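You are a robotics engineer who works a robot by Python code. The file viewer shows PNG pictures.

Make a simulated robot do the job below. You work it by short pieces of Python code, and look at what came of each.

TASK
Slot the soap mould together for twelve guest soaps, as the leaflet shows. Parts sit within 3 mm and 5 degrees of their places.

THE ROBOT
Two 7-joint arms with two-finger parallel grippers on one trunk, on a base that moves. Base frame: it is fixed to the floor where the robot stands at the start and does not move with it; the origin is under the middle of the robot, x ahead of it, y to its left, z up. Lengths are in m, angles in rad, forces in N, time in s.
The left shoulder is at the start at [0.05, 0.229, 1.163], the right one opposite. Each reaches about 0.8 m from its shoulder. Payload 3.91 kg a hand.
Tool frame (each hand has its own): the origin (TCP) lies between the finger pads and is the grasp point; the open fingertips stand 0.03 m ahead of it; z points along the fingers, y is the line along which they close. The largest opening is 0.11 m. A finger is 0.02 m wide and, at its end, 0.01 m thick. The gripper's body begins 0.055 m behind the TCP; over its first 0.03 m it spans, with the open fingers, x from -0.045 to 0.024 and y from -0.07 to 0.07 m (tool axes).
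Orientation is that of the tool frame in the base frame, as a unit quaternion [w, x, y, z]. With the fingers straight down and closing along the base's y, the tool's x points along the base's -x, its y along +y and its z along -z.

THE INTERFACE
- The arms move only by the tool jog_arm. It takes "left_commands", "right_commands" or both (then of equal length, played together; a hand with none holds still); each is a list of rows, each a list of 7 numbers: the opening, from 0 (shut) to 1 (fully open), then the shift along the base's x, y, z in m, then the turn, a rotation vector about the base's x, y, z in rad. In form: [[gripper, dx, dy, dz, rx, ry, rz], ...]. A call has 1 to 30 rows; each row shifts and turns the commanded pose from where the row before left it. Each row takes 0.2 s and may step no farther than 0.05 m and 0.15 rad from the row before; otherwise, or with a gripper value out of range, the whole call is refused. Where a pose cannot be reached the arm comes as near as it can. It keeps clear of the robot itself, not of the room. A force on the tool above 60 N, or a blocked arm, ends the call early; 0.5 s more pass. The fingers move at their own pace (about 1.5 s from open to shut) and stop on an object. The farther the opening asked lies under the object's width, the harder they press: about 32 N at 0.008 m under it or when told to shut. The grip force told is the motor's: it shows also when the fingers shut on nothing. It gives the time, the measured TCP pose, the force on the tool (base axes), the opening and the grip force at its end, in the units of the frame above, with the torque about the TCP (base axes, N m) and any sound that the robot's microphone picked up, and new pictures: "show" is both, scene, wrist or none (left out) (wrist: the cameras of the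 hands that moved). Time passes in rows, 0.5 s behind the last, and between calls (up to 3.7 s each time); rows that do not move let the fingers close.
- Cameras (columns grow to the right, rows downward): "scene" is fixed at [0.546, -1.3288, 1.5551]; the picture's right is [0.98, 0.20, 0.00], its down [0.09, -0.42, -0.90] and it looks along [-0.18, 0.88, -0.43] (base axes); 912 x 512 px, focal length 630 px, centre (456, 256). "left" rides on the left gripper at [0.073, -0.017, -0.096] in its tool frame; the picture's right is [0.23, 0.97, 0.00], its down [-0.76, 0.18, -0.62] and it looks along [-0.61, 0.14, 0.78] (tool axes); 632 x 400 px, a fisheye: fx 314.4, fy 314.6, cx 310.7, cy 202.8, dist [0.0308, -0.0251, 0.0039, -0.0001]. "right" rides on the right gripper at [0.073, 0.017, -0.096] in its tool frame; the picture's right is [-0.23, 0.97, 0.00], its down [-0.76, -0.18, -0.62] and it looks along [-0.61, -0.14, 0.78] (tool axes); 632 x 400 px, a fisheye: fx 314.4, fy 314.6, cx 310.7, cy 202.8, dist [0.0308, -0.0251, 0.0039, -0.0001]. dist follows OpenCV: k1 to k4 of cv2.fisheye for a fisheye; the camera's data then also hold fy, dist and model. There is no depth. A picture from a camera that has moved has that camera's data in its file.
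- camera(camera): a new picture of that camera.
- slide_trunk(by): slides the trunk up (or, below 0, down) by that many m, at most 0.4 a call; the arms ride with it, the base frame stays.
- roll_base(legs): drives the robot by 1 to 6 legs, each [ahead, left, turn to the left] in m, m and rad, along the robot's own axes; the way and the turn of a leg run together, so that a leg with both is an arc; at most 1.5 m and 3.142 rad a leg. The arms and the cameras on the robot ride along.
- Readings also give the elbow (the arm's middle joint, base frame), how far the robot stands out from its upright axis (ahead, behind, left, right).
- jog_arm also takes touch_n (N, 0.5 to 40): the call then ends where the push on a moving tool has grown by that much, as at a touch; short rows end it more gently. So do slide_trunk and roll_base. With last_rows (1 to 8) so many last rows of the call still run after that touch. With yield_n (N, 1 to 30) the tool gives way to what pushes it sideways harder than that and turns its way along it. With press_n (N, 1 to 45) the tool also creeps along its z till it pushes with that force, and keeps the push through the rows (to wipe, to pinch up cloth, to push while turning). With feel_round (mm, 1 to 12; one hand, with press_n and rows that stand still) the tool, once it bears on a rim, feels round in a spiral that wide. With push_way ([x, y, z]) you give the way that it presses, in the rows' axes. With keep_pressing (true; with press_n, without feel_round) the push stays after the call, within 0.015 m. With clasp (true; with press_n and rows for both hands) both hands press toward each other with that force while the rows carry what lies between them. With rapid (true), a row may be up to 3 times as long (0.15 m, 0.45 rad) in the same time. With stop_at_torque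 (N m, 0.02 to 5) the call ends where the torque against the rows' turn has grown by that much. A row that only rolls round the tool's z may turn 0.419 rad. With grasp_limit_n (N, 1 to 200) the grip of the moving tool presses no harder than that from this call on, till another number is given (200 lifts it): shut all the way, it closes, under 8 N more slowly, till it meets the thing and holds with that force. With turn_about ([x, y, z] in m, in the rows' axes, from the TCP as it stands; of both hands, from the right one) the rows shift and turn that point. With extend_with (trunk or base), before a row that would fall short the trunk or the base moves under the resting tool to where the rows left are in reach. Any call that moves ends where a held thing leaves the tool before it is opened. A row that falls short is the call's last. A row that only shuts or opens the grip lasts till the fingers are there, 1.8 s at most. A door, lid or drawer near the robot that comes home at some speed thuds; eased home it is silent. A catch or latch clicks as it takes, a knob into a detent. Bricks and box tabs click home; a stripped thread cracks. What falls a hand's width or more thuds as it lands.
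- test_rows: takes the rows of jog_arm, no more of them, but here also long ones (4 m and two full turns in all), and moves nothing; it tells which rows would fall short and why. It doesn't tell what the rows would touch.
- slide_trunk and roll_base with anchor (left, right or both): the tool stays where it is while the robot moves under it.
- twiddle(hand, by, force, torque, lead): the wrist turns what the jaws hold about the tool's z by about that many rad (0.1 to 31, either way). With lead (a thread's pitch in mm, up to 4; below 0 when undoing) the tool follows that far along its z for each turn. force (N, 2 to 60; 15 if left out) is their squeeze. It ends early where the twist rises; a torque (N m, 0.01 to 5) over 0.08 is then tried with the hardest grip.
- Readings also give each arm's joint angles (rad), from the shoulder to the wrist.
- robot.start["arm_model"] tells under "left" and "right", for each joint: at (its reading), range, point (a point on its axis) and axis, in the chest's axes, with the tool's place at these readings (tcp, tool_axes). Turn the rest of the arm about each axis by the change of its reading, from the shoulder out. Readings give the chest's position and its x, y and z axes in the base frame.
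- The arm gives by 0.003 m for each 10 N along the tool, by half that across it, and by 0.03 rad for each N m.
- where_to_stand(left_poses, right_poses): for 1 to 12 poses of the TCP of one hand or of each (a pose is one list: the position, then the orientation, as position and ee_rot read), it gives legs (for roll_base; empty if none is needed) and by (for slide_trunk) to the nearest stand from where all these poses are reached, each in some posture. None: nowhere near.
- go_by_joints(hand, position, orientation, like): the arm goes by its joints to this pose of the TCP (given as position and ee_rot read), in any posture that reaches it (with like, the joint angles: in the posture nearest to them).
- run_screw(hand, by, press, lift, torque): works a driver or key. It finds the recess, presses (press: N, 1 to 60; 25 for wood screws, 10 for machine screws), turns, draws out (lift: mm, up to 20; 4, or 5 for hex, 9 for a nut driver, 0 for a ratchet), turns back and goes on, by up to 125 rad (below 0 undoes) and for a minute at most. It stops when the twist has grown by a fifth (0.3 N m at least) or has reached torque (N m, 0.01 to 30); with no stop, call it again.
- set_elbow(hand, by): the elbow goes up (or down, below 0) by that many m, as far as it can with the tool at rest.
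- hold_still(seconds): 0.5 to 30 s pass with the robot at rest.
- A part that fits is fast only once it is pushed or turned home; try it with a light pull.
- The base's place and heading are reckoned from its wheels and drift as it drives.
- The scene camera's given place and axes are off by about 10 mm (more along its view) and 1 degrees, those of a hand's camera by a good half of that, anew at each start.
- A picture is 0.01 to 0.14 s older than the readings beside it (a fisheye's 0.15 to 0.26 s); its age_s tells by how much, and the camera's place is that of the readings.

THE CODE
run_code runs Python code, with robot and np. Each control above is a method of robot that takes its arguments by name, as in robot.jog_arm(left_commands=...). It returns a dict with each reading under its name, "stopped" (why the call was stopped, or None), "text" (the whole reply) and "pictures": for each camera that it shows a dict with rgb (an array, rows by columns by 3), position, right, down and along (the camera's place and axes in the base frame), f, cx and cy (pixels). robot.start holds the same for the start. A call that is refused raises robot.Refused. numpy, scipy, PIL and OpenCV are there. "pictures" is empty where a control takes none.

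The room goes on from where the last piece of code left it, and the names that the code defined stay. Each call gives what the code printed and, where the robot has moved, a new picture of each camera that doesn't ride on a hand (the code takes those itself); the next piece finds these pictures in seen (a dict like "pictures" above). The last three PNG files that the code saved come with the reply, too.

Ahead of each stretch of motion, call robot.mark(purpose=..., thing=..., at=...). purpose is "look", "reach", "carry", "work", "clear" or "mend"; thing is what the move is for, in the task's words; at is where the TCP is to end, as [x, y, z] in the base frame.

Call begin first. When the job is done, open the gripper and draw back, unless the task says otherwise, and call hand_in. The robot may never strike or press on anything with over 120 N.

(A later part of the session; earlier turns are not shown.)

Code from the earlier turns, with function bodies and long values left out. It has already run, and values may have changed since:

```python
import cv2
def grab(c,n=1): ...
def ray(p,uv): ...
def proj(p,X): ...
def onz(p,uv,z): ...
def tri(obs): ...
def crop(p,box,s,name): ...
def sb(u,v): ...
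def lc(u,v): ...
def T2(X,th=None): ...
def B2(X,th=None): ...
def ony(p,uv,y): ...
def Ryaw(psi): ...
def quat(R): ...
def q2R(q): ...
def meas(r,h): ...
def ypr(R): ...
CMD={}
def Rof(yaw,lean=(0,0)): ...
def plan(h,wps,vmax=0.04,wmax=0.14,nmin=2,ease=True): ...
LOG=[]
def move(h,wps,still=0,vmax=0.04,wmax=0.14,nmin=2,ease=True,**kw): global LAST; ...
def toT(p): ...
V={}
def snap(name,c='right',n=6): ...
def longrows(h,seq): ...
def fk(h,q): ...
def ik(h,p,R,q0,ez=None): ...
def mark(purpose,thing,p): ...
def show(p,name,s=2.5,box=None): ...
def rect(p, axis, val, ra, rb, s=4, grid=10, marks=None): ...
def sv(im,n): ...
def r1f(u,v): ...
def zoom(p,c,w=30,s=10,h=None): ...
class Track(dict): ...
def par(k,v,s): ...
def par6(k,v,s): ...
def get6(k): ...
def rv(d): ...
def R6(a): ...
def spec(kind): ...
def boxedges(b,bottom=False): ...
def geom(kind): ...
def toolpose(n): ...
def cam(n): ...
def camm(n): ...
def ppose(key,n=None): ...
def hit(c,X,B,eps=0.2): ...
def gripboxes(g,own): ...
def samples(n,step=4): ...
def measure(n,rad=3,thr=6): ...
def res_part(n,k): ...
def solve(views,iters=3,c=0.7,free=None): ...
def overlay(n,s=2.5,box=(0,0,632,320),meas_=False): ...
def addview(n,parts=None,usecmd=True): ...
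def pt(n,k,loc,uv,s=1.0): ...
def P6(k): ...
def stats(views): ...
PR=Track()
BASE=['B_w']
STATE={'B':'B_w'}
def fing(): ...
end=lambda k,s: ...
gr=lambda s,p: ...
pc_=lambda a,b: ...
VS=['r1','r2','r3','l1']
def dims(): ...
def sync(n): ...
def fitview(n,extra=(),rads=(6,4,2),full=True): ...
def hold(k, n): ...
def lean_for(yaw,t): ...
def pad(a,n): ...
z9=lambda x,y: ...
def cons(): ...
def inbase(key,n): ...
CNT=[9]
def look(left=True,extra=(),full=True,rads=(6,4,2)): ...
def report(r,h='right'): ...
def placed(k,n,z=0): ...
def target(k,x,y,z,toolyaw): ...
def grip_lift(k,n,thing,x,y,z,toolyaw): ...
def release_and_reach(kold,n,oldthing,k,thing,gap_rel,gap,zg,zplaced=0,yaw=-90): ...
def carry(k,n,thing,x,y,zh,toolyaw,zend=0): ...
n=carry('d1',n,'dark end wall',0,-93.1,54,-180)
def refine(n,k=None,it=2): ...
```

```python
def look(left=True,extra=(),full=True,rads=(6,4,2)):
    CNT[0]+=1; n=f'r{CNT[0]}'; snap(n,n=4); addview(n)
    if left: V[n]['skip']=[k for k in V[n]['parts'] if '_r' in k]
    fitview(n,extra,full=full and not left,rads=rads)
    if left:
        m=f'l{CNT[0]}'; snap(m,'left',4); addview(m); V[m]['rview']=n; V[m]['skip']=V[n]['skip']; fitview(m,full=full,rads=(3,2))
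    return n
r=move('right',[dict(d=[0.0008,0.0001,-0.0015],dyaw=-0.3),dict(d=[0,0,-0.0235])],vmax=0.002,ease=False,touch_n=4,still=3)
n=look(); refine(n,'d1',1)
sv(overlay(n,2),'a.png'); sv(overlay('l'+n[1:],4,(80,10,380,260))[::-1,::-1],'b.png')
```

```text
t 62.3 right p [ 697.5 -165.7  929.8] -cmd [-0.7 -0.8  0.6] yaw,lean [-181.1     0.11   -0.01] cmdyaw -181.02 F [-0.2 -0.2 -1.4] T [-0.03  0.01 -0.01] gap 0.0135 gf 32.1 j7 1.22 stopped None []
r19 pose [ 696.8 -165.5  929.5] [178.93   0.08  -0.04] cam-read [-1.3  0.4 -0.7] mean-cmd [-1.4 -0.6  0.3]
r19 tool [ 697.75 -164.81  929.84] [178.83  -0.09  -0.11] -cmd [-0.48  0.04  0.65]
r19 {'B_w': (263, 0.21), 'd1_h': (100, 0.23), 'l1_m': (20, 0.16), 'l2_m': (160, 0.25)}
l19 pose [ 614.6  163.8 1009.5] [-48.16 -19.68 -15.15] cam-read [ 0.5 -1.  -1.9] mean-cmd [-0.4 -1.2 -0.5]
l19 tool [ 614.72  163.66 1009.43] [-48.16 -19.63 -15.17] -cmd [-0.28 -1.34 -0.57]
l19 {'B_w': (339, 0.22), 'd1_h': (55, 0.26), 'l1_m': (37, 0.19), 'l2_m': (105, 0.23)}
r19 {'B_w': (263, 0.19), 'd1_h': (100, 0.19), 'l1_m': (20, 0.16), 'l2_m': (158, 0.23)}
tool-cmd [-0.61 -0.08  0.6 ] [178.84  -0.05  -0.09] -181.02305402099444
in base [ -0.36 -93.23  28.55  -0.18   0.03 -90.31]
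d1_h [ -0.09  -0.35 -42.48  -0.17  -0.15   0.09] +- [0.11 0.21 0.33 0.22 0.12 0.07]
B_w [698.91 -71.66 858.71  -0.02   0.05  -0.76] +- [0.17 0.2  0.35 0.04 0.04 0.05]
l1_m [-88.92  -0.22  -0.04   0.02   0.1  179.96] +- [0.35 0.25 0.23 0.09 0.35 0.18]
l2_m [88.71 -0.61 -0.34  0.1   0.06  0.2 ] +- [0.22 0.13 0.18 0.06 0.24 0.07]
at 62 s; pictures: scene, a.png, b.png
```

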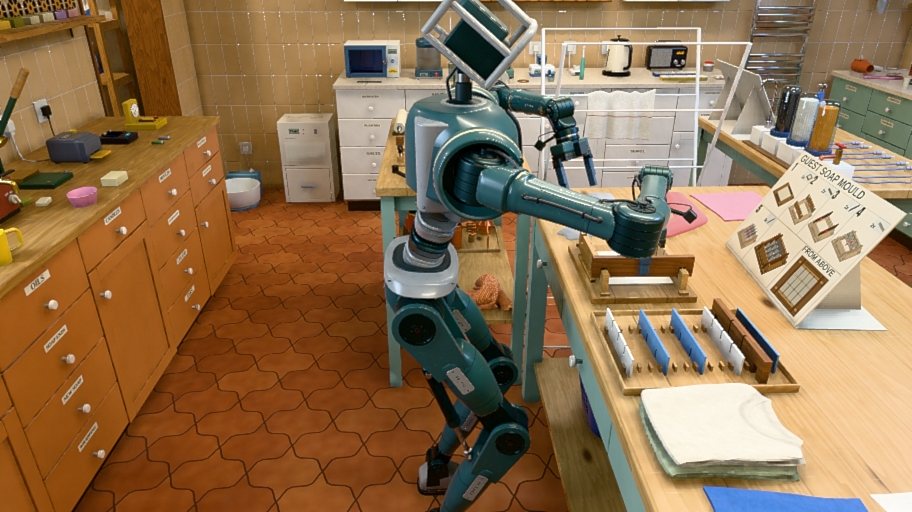

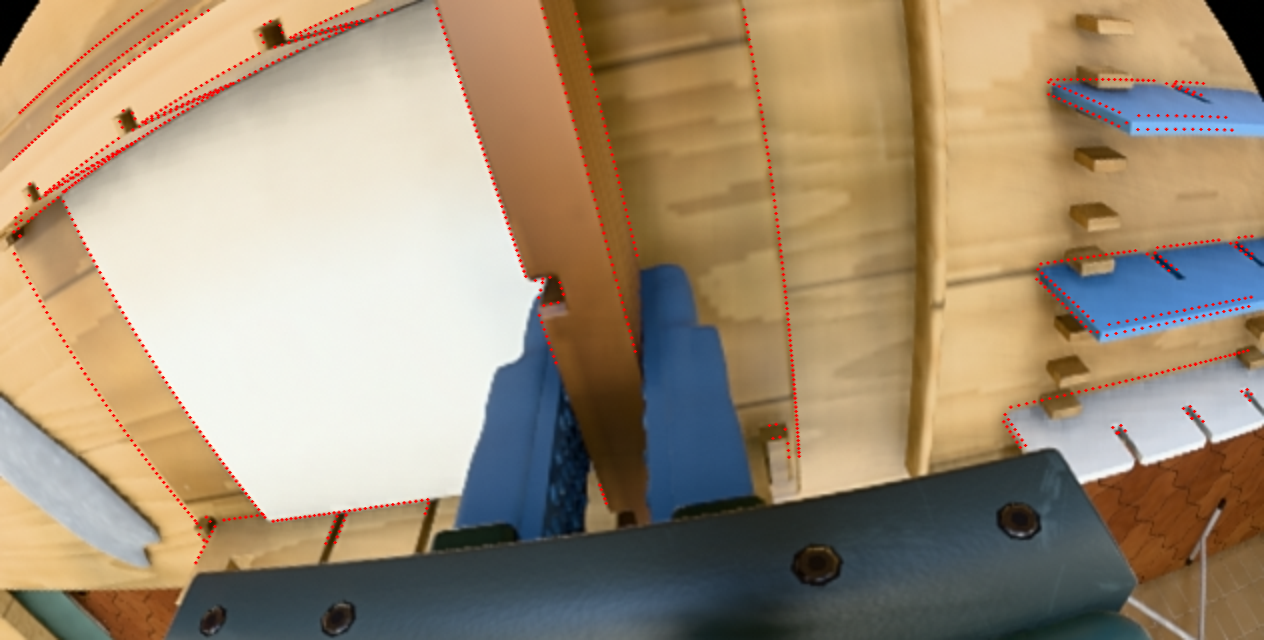

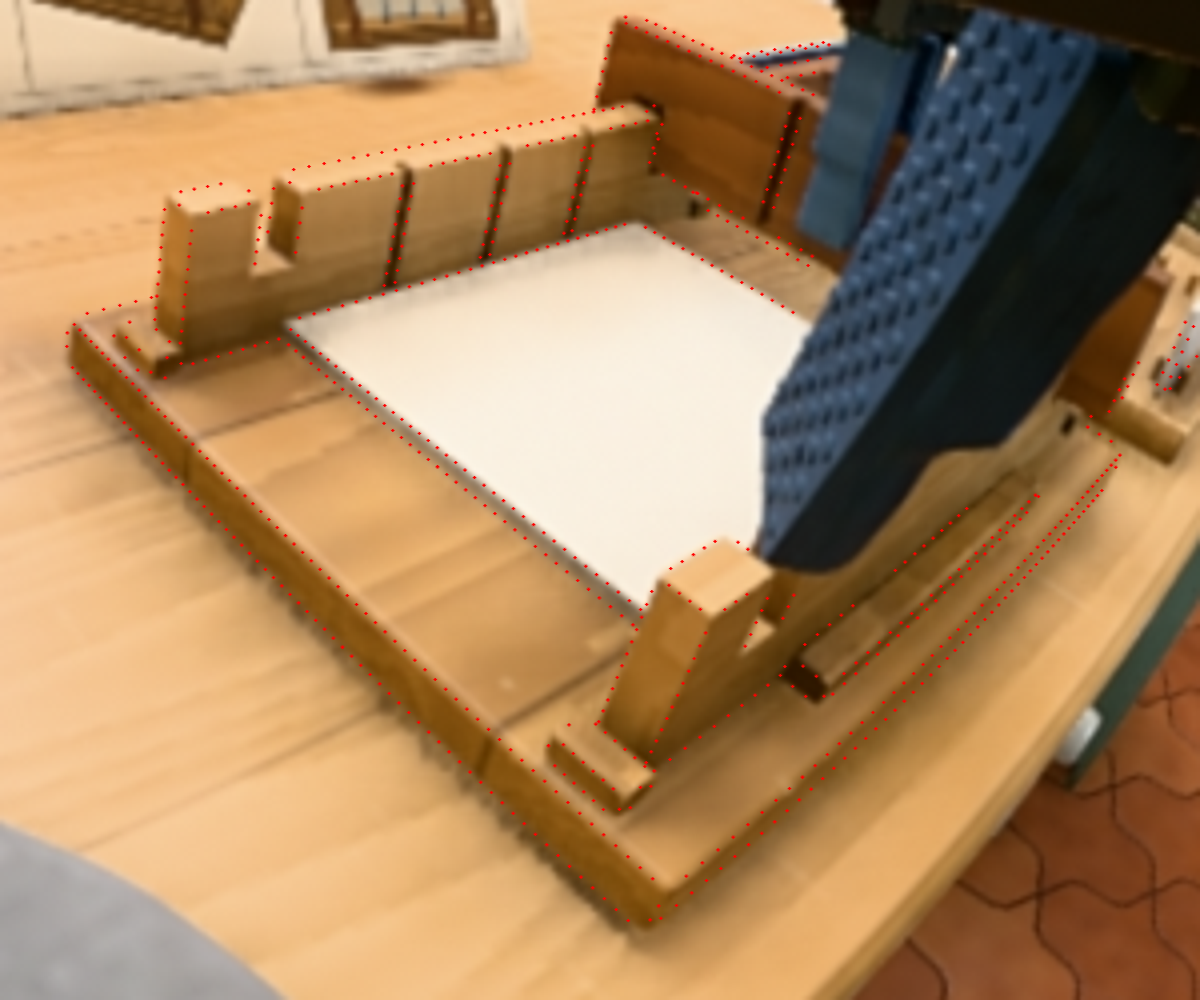

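```python
r=move('right',[dict(d=[0.0002,-0.0002,-0.002],dyaw=0.1),dict(d=[0,0,-0.0295])],vmax=0.002,ease=False,touch_n=7,still=3)
n=look(); refine(n,'d1',1)
sv(overlay(n,2),'a.png'); sv(overlay('l'+n[1:],4,(80,10,380,260))[::-1,::-1],'b.png')
```

```text
t 66.3 right p [ 697.8 -164.8  899.6] -cmd [-0.6  0.3  1.9] yaw,lean [-181.1    -0.01   -0.11] cmdyaw -180.92 F [-0.1 -0.4  2.4] T [-0.04 -0.04 -0.04] gap 0.0135 gf 31.8 j7 1.213 stopped None []
r20 pose [ 698.  -165.2  899.3] [178.97  -0.    -0.13] cam-read [ 0.3 -0.8 -0.6] mean-cmd [-0.5 -0.1  1.6]
r20 tool [ 697.66 -165.61  900.35] [178.94  -0.1   -0.15] -cmd [-0.77 -0.55  2.67]
r20 {'B_w': (205, 0.41), 'd1_h': (83, 0.15), 'l2_m': (143, 0.34)}
l20 pose [ 614.4  163.9 1009.5] [-48.16 -19.68 -15.16] cam-read [ 0.5 -1.  -2. ] mean-cmd [-0.6 -1.1 -0.5]
l20 tool [ 614.4   163.56 1009.54] [-48.12 -19.6  -15.17] -cmd [-0.6  -1.44 -0.46]
l20 {'B_w': (318, 0.23), 'd1_h': (53, 0.35), 'l1_m': (38, 0.24), 'l2_m': (110, 0.21)}
r20 {'B_w': (204, 0.2), 'd1_h': (83, 0.15), 'l2_m': (142, 0.31)}
tool-cmd [-0.77 -0.61  2.68] [178.93  -0.09  -0.14] -180.92305402099444
in base [ -0.28 -94.08  -0.65  -0.23  -0.03 -90.23]
d1_h [ -0.07  -0.33 -42.44  -0.16  -0.16   0.09] +- [0.11 0.19 0.32 0.2  0.12 0.06]
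B_w [698.95 -71.59 858.56  -0.01   0.04  -0.75] +- [0.16 0.19 0.34 0.03 0.04 0.05]
l1_m [-88.93  -0.17  -0.06   0.02   0.12 179.94] +- [0.34 0.25 0.23 0.09 0.33 0.17]
l2_m [88.76 -0.65 -0.34  0.11  0.07  0.17] +- [0.2  0.12 0.17 0.06 0.22 0.06]
at 66 s; pictures: scene, a.png, b.png
```

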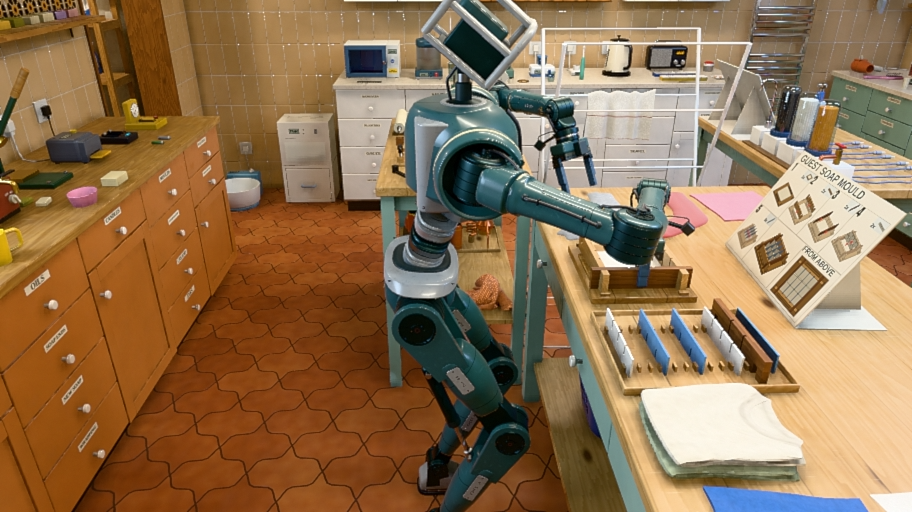

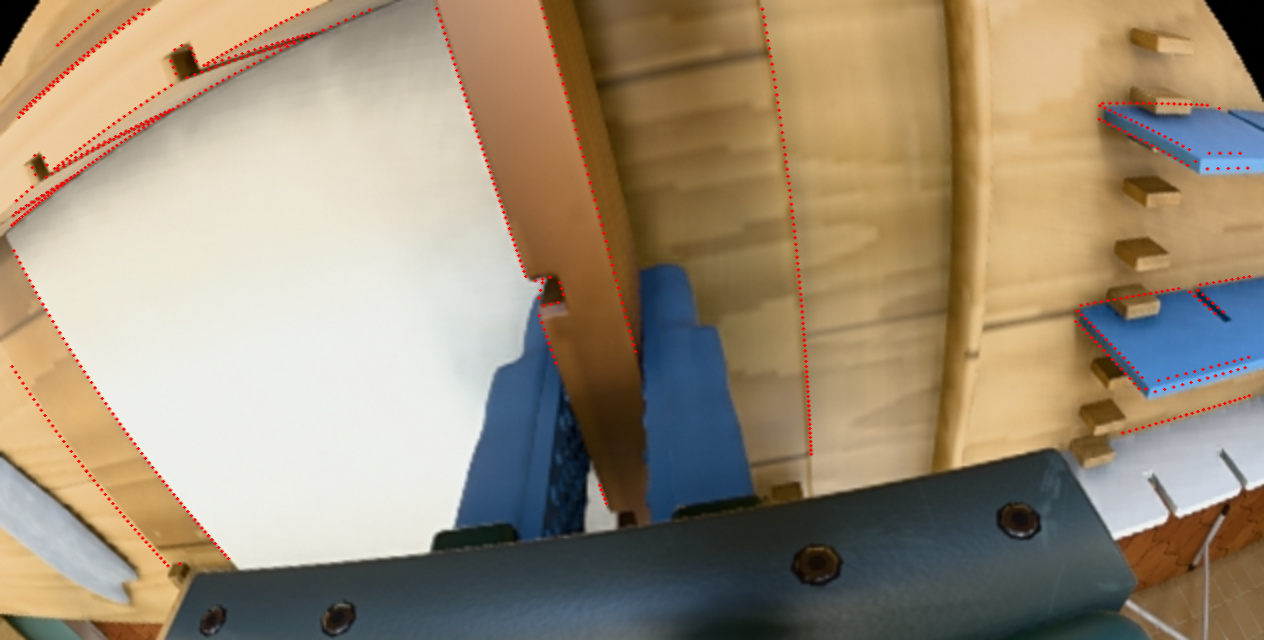

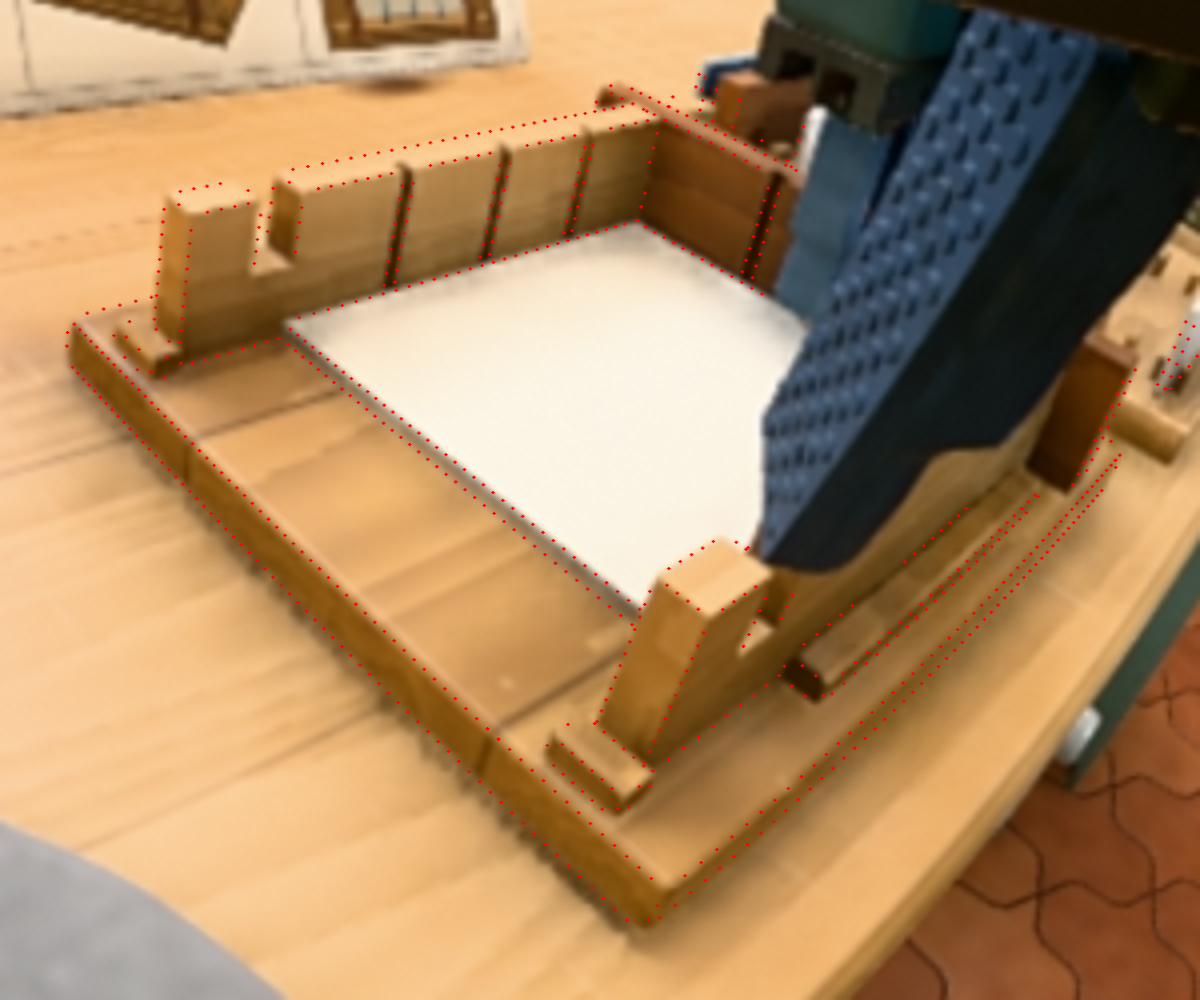

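```python
n=release_and_reach('d1',n,'dark end wall','d2','second dark end wall',0.024,0.024,43.5,yaw=-270)
sv(overlay(n,2),'a.png')
```

```text
t 66.9 right p [ 697.9 -165.9  898.1] -cmd [-0.6 -0.8  0.4] yaw,lean [-180.76    0.      0.  ] cmdyaw -180.92 F [0.5 0.2 1. ] T [ 0.   -0.03 -0.02] gap 0.0235 gf 0.0 j7 1.21 stopped None []
t 70.5 right p [ 820.  -397.9  930.5] -cmd [-2.3 -0.1 -1.5] yaw,lean [-270.75   -0.18   -0.14] cmdyaw -270.81 F [1.1 1.  1.4] T [0. 0. 0.] gap 0.0235 gf 0.0 j7 1.943 stopped None []
t 72.6 right p [ 821.6 -398.8  886.4] -cmd [-0.6 -1.   0.3] yaw,lean [-270.68   -0.18   -0.14] cmdyaw -270.81 F [0. 0. 0.] T [-0.03 -0.01 -0.02] gap 0.0235 gf 0.1 j7 1.929 stopped None []
r21 pose [ 822.  -398.   885.9] [89.28 -0.2  -0.14] cam-read [ 0.7  1.5 -1. ] mean-cmd [-0.3 -0.2 -0.2]
r21 tool [ 822.   -397.57  884.82] [89.17 -0.17 -0.19] -cmd [-0.24  0.24 -1.23]
r21 {'b1_r': (81, 0.76), 'b2_r': (169, 0.13), 'w2_r': (105, 0.2), 'd2_r': (150, 0.28), 'b3_r': (111, 0.24)}
d2_r [ 822.26 -397.9     0.01    0.01    0.3    -0.79] +- [0.26 0.24 0.04 0.04 0.13 0.06]
at 73 s; pictures: scene, a.png
```

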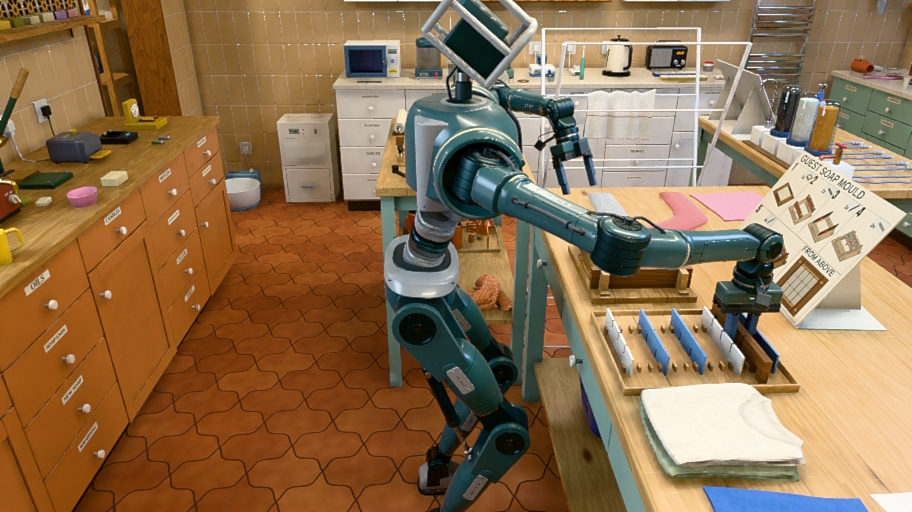

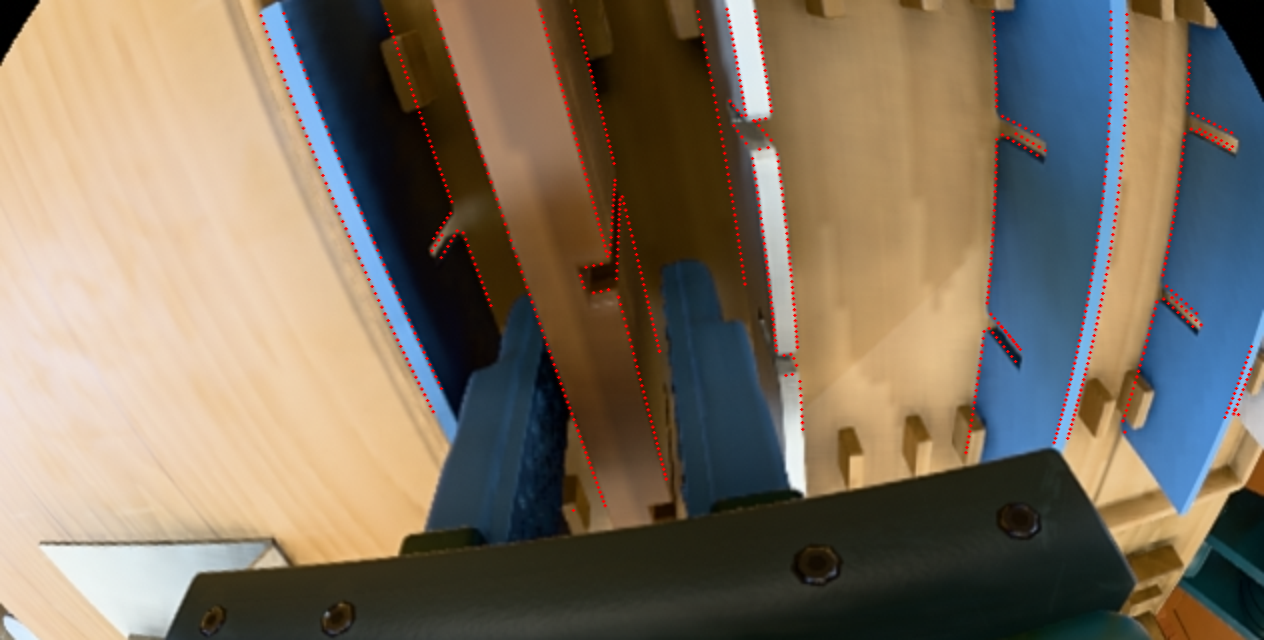

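```python
n=carry('d2',n,'second dark end wall',0.3,92.9,54,-180.15)
refine(n,'d2',1)
```

```text
t 73.4 right p [ 821.6 -398.8  886.6] -cmd [-0.6 -1.   0.5] yaw,lean [-270.68   -0.18   -0.14] cmdyaw -270.81 F [ 0.2 -0.2  0.1] T [-0.   -0.02 -0.03] gap 0.0135 gf 32.0 j7 1.929 stopped None []
held d2 [ -0.12   0.2  -42.14] [-0.18 -0.49  0.04]
t 74.6 right p [ 821.5 -399.   901.8] -cmd [-0.8 -1.2  0.7] yaw,lean [-270.68   -0.18   -0.14] cmdyaw -270.81 F [-0.1  0.5 -0.7] T [-0.03 -0.02  0.01] gap 0.0135 gf 31.9 j7 1.932 stopped None []
t 79.6 right p [700.3  19.9 961. ] -cmd [-0.  -1.4  0.3] yaw,lean [-180.64    0.36    0.07] cmdyaw -180.91 F [ 0.   0.  -0.6] T [0. 0. 0.] gap 0.0135 gf 32.0 j7 1.403 stopped None []
t 81.4 right p [699.7  21.1 955.3] -cmd [-0.7 -0.1  0.6] yaw,lean [-180.87    0.24    0.09] cmdyaw -180.91 F [-0.4 -0.3 -0.9] T [-0.02 -0.01 -0.03] gap 0.0135 gf 31.3 j7 1.405 stopped None []
r22 pose [699.6  20.8 954.5] [179.13   0.29   0.1 ] cam-read [-0.2 -0.8 -1.6] mean-cmd [-0.8 -0.5 -0.2]
r22 tool [699.15  20.17 954.08] [179.22   0.42   0.14] -cmd [-1.18 -1.1  -0.6 ]
r22 {'B_w': (132, 0.09), 'd1_m': (121, 0.17), 'l1_m': (109, 0.4), 'd2_h': (127, 0.16)}
l22 pose [ 614.6  163.9 1009.5] [-48.16 -19.68 -15.15] cam-read [ 0.6 -0.9 -1.9] mean-cmd [-0.4 -1.1 -0.5]
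l22 tool [ 614.55  163.91 1009.53] [-48.12 -19.67 -15.14] -cmd [-0.45 -1.09 -0.47]
l22 {'B_w': (316, 0.22), 'd1_m': (48, 0.22), 'l1_m': (36, 0.21), 'l2_m': (35, 0.38), 'd2_h': (109, 0.34)}
in base [-0.92 92.04 53.69  0.42  0.41 89.94]
d2_h [  0.08   0.17 -41.97  -0.31   0.   179.98] +- [0.1  0.2  0.29 0.12 0.11 0.07]
B_w [698.97 -71.6  858.56  -0.03   0.05  -0.77] +- [0.15 0.17 0.31 0.03 0.04 0.05]
d1_m [ -0.38 -94.26  -0.03   0.     0.16 -90.32] +- [0.24 0.29 0.23 0.1  0.2  0.23]
l1_m [-89.14   0.24   0.08   0.01   0.32 179.97] +- [0.25 0.16 0.18 0.06 0.27 0.1 ]
l2_m [88.75 -0.68 -0.38  0.1   0.07  0.15] +- [0.2  0.12 0.16 0.06 0.22 0.06]
r22 {'B_w': (134, 0.08), 'd1_m': (121, 0.21), 'l1_m': (109, 0.24), 'd2_h': (127, 0.15)}
tool-cmd [-1.06 -0.99 -0.5 ] [179.19   0.39   0.15] -180.90982821735727
in base [-0.94 92.04 53.7   0.42  0.41 89.94]
d2_h [  0.08   0.15 -41.99  -0.3   -0.   179.98] +- [0.1  0.2  0.29 0.12 0.11 0.07]
B_w [698.97 -71.6  858.55  -0.03   0.05  -0.77] +- [0.15 0.17 0.31 0.03 0.04 0.05]
d1_m [ -0.37 -94.28  -0.03   0.     0.16 -90.33] +- [0.24 0.29 0.23 0.1  0.2  0.23]
l1_m [-89.16   0.3    0.07   0.02   0.32 179.97] +- [0.25 0.15 0.19 0.06 0.27 0.1 ]
l2_m [88.75 -0.68 -0.37  0.09  0.07  0.15] +- [0.2  0.12 0.16 0.06 0.22 0.06]
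at 81 s; pictures: scene, a.png, b.png
```

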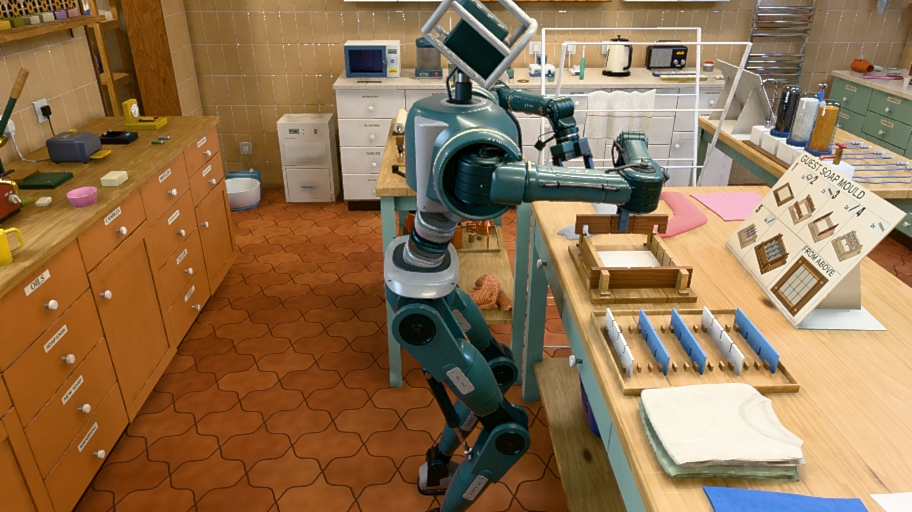

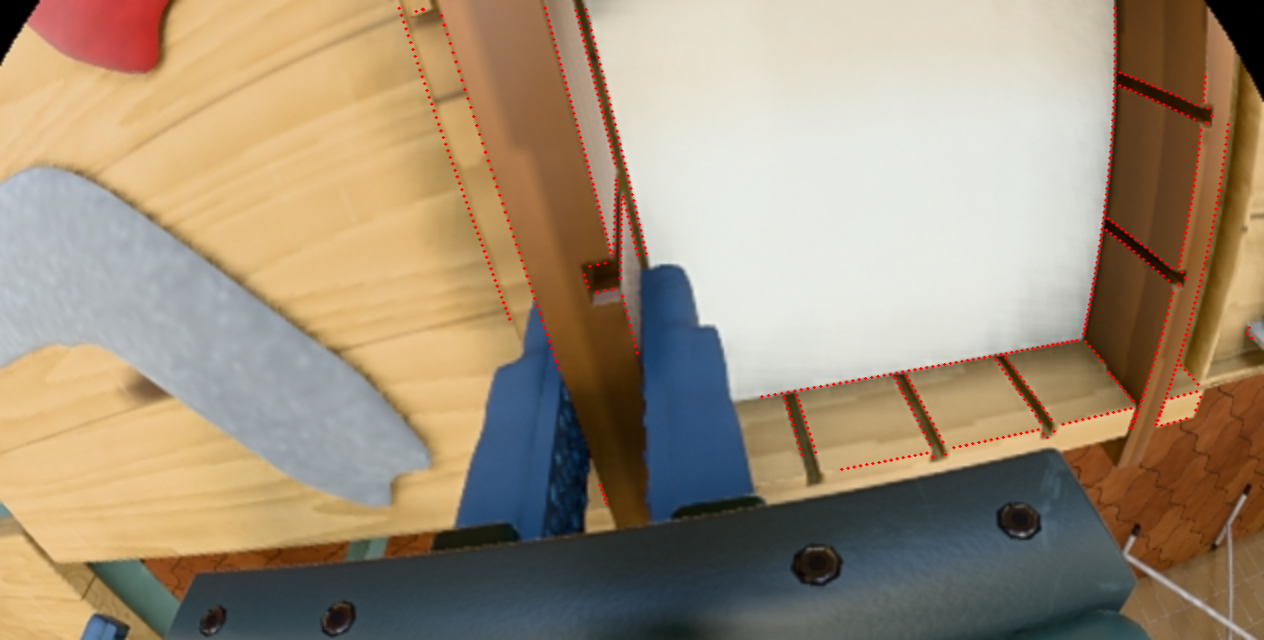

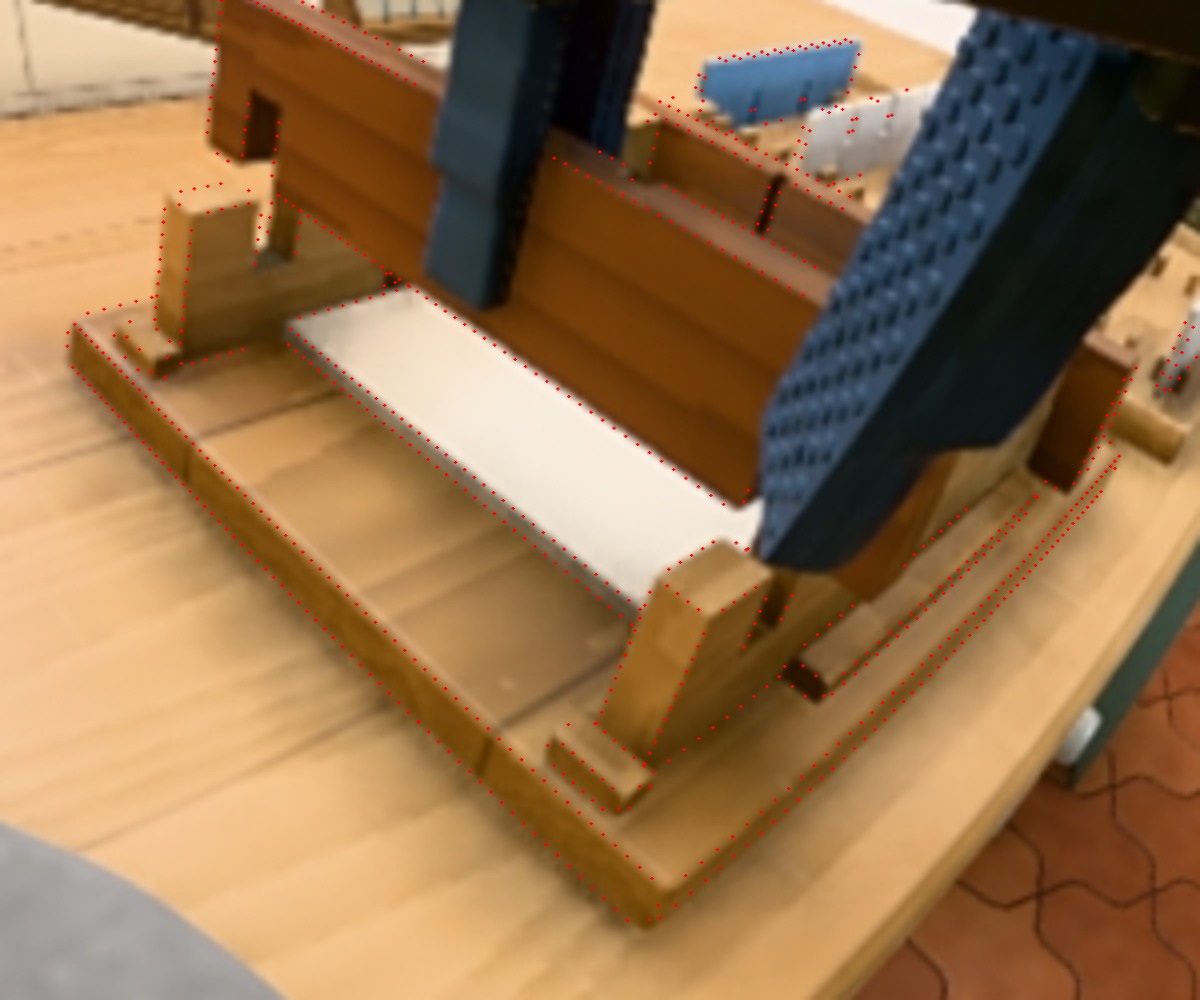

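```python
def pics(n): sv(overlay(n,2),'a.png'); sv(overlay('l'+n[1:],4,(80,10,380,260))[::-1,::-1],'b.png')
r=move('right',[dict(d=[0.00065,0.0008,-0.0015],dyaw=-0.18),dict(d=[0,0,-0.0555])],vmax=0.0022,ease=False,touch_n=6,still=3)
n=look(); refine(n,'d2',1); pics(n)
```

```text
t 87.6 right p [699.9  22.7 900.9] -cmd [-1.   0.7  3.2] yaw,lean [-180.87    0.31   -0.27] cmdyaw -181.09 F [-1.3 -1.3  0.7] T [-0.04 -0.   -0.03] gap 0.0135 gf 32.6 j7 1.393 stopped stopped in row 28 (right hand): the force on the tool changed by as much as was asked; the commanded pose now lies on the row's line, as far along as the tool got []
r23 pose [700.4  22.7 901.1] [179.16   0.28  -0.26] cam-read [ 0.8 -0.1  0.4] mean-cmd [ 0.4 -0.   0.2]
r23 tool [700.5   22.66 901.05] [179.27   0.31  -0.27] -cmd [ 0.56 -0.07  0.15]
r23 {'B_w': (99, 0.11), 'd1_m': (23, 0.33), 'l2_m': (11, 0.45), 'd2_h': (123, 0.31)}
l23 pose [ 614.5  163.8 1009.5] [-48.16 -19.68 -15.15] cam-read [ 0.5 -1.  -1.9] mean-cmd [-0.5 -1.2 -0.5]
l23 tool [ 614.38  163.69 1009.25] [-48.16 -19.67 -15.12] -cmd [-0.62 -1.31 -0.75]
l23 {'B_w': (251, 0.29), 'd1_m': (26, 0.34), 'l1_m': (33, 0.18), 'l2_m': (22, 0.28), 'd2_h': (72, 0.42)}
r23 {'B_w': (100, 0.1), 'd1_m': (23, 0.23), 'l2_m': (11, 0.44), 'd2_h': (121, 0.24)}
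tool-cmd [ 0.45 -0.05  0.13] [179.27   0.3   -0.28] -181.08982821735728
in base [ 0.34 94.45  0.39  0.34  0.05 90.  ]
d2_h [  0.05  -0.01 -42.12  -0.37   0.   179.96] +- [0.1  0.18 0.27 0.11 0.1  0.06]
B_w [698.97 -71.59 858.58  -0.04   0.05  -0.77] +- [0.15 0.16 0.3  0.03 0.04 0.05]
d1_m [ -0.5  -94.25   0.     0.01   0.2  -90.37] +- [0.21 0.28 0.22 0.1  0.19 0.22]
l1_m [-89.17   0.31   0.09   0.04   0.33 179.93] +- [0.25 0.15 0.19 0.07 0.27 0.1 ]
l2_m [88.71 -0.64 -0.37  0.1   0.12  0.16] +- [0.19 0.11 0.15 0.06 0.21 0.05]
at 88 s; pictures: scene, a.png, b.png
```

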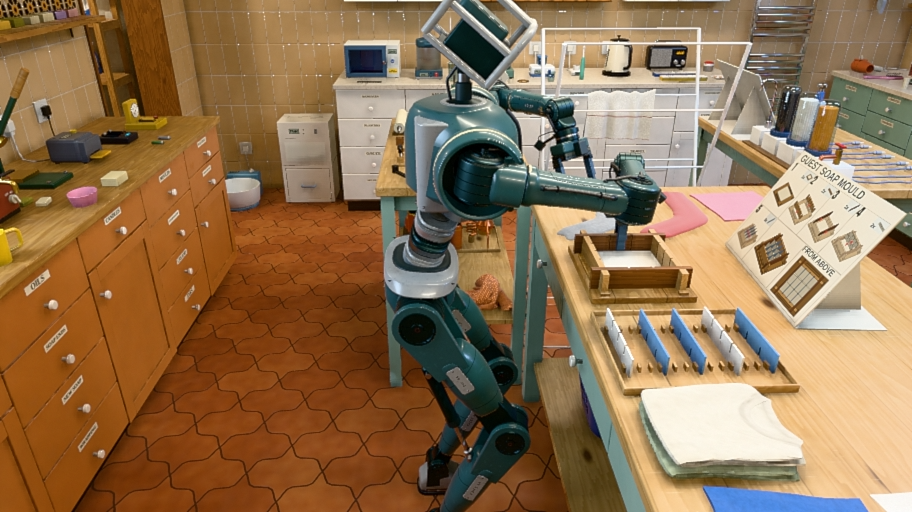

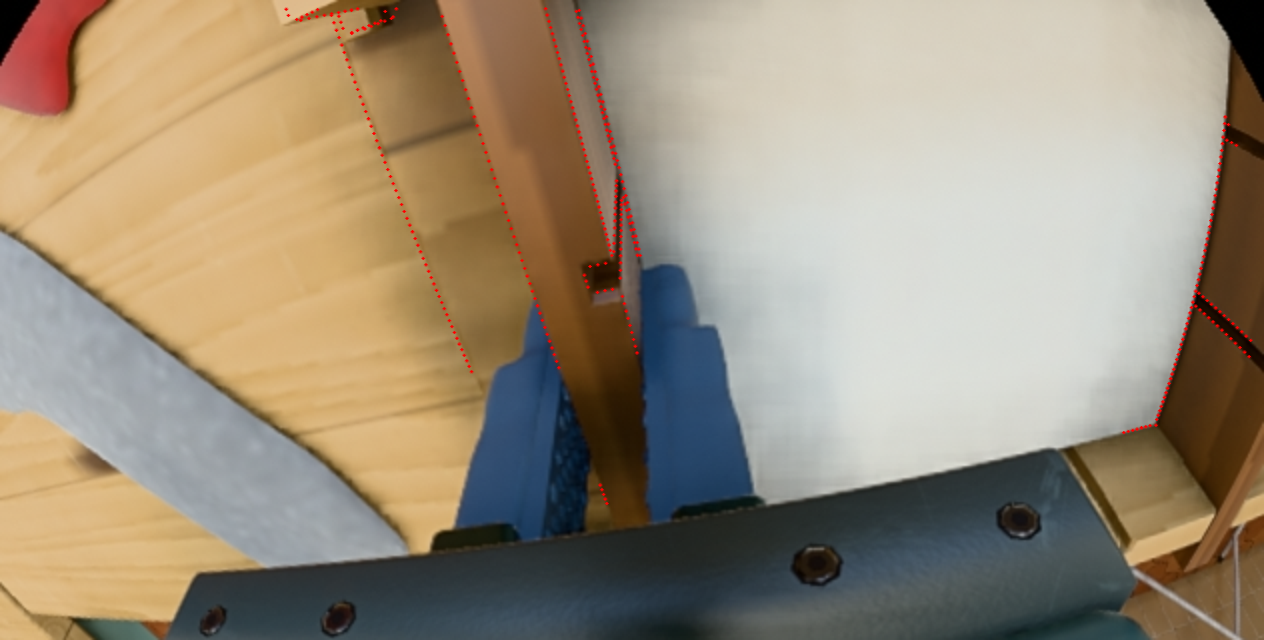

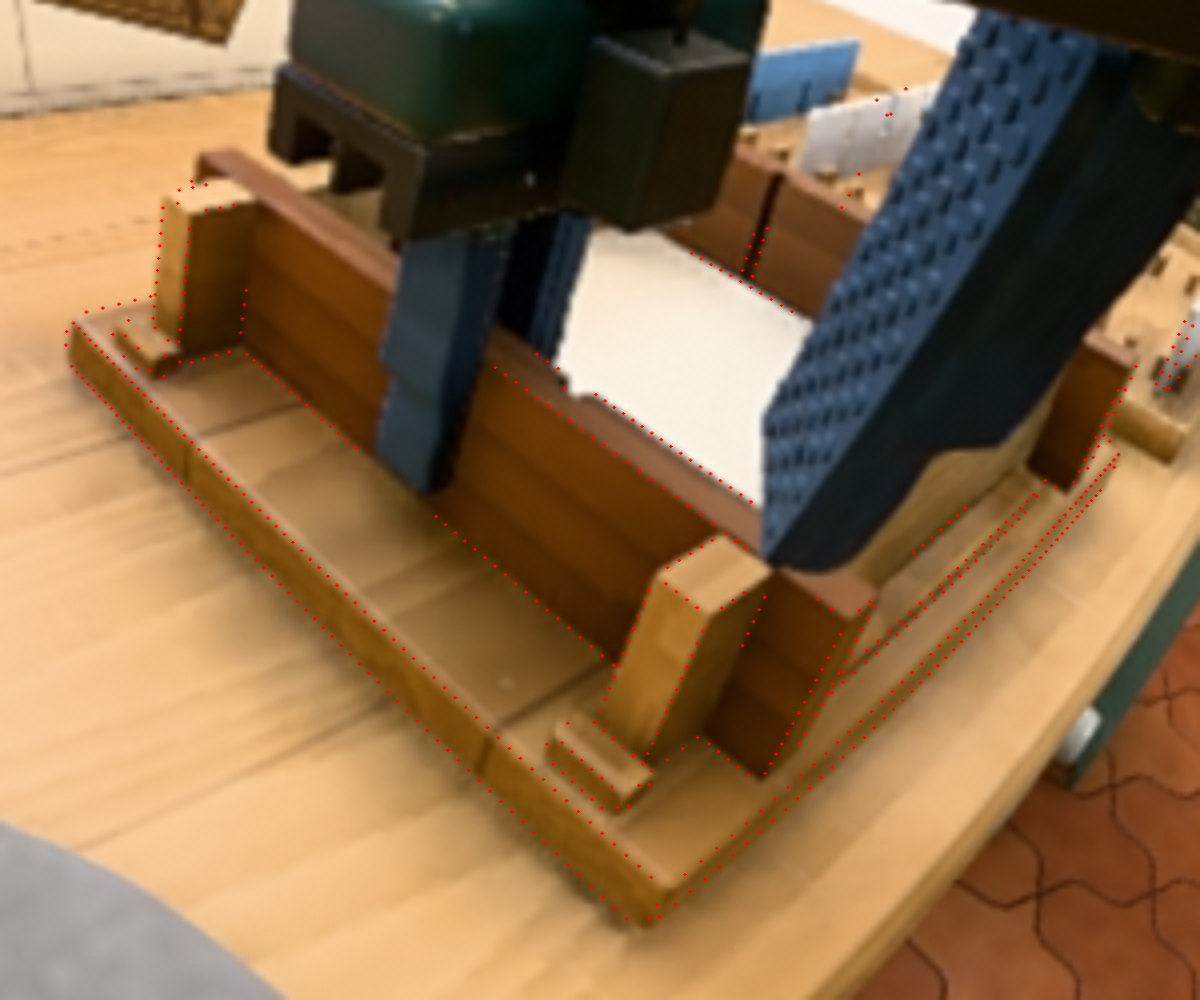

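```python
c=LOG[-1][3]; CMD['right']['p']=np.array([c['p'][0],c['p'][1],0.9004])
def shift(a,b,box):
    g=lambda p:cv2.cvtColor(p['rgb'],cv2.COLOR_RGB2GRAY)[box[1]:box[3],box[0]:box[2]].astype(np.float32)
    W=np.eye(2,3,dtype=np.float32); cv2.findTransformECC(g(V[a]),g(V[b]),W,cv2.MOTION_TRANSLATION,(3,100,1e-6),None,1); return W[:,2].round(2)
for nm,b in [('corner',(195,22,235,52)),('corner2',(345,155,370,185)),('l1 end',(205,85,230,118)),('l2 end',(330,185,348,208)),('sock',(430,130,490,170))]: print(nm,shift('l20','l22',b),shift('l22','l23',b))
n=release_and_reach('d2',n,'second dark end wall','w2','white strip',0.024,0.017,39.5)
sv(overlay(n,2),'a.png')
snap('l24','left',4); addview('l24'); V['l24']['rview']=n
for nm,b in [('corner',(195,22,235,52)),('corner2',(345,155,370,185)),('l1 end',(205,85,230,118)),('l2 end',(330,185,348,208)),('sock',(430,130,490,170))]: print(nm,shift('l22','l24',b))
sv(overlay('l24',4,(80,10,380,260))[::-1,::-1],'b.png')
```

```text
corner [0.11 0.01] [0.14 0.18]
corner2 [-0.12 -0.05] [0.06 0.15]
l1 end [-0.17  0.05] [-4.73 12.18]
l2 end [-0.41  0.08] [0.14 0.14]
sock [-0.04 -0.05] [0.11 0.11]
t 88.2 right p [699.9  22.7 900.9] -cmd [-1.   0.7  0.5] yaw,lean [-180.87    0.31   -0.27] cmdyaw -181.09 F [-0.2 -0.5 -0.4] T [-0.01  0.01  0.03] gap 0.0234 gf 0.1 j7 1.393 stopped None []
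t 92.7 right p [ 789.3 -395.9  931.6] -cmd [ 0.8  1.6 -0.4] yaw,lean [-90.26   0.13   0.39] cmdyaw -90.8 F [0.5 0.4 0.1] T [ 0.02 -0.01  0.  ] gap 0.0175 gf 0.1 j7 -1.131 stopped None []
t 94.8 right p [ 788.7 -395.9  881. ] -cmd [ 0.2  1.6 -1.2] yaw,lean [-90.26   0.2    0.3 ] cmdyaw -90.8 F [ 0.   0.1 -0.1] T [-0.01  0.    0.01] gap 0.0175 gf 0.1 j7 -1.136 stopped None []
r24 pose [ 788.7 -396.2  881.2] [-90.33   0.1    0.27] cam-read [ 0.  -0.6  0.5] mean-cmd [ 0.2  1.3 -0.9]
r24 tool [ 789.08 -396.3   881.21] [-90.43   0.09   0.26] -cmd [ 0.58  1.17 -0.97]
r24 {'w1_r': (47, 0.31), 'b1_r': (156, 0.2), 'b2_r': (187, 0.11), 'w2_r': (172, 0.16), 'b3_r': (167, 0.18)}
w2_r [ 788.4  -397.41   -0.02    0.     -0.09   -0.79] +- [0.24 0.21 0.04 0.04 0.18 0.05]
l24 pose [ 614.6  163.8 1009.5] [-48.16 -19.68 -15.16] cam-read [ 0.6 -1.  -1.9] mean-cmd [-0.4 -1.2 -0.5]
corner [-0.04 -0.06]
corner2 [-0.03 -0.04]
l1 end [-9.17  4.49]
l2 end [0.12 0.08]
sock [ 0.01 -0.01]
at 95 s; pictures: scene, a.png, b.png
```

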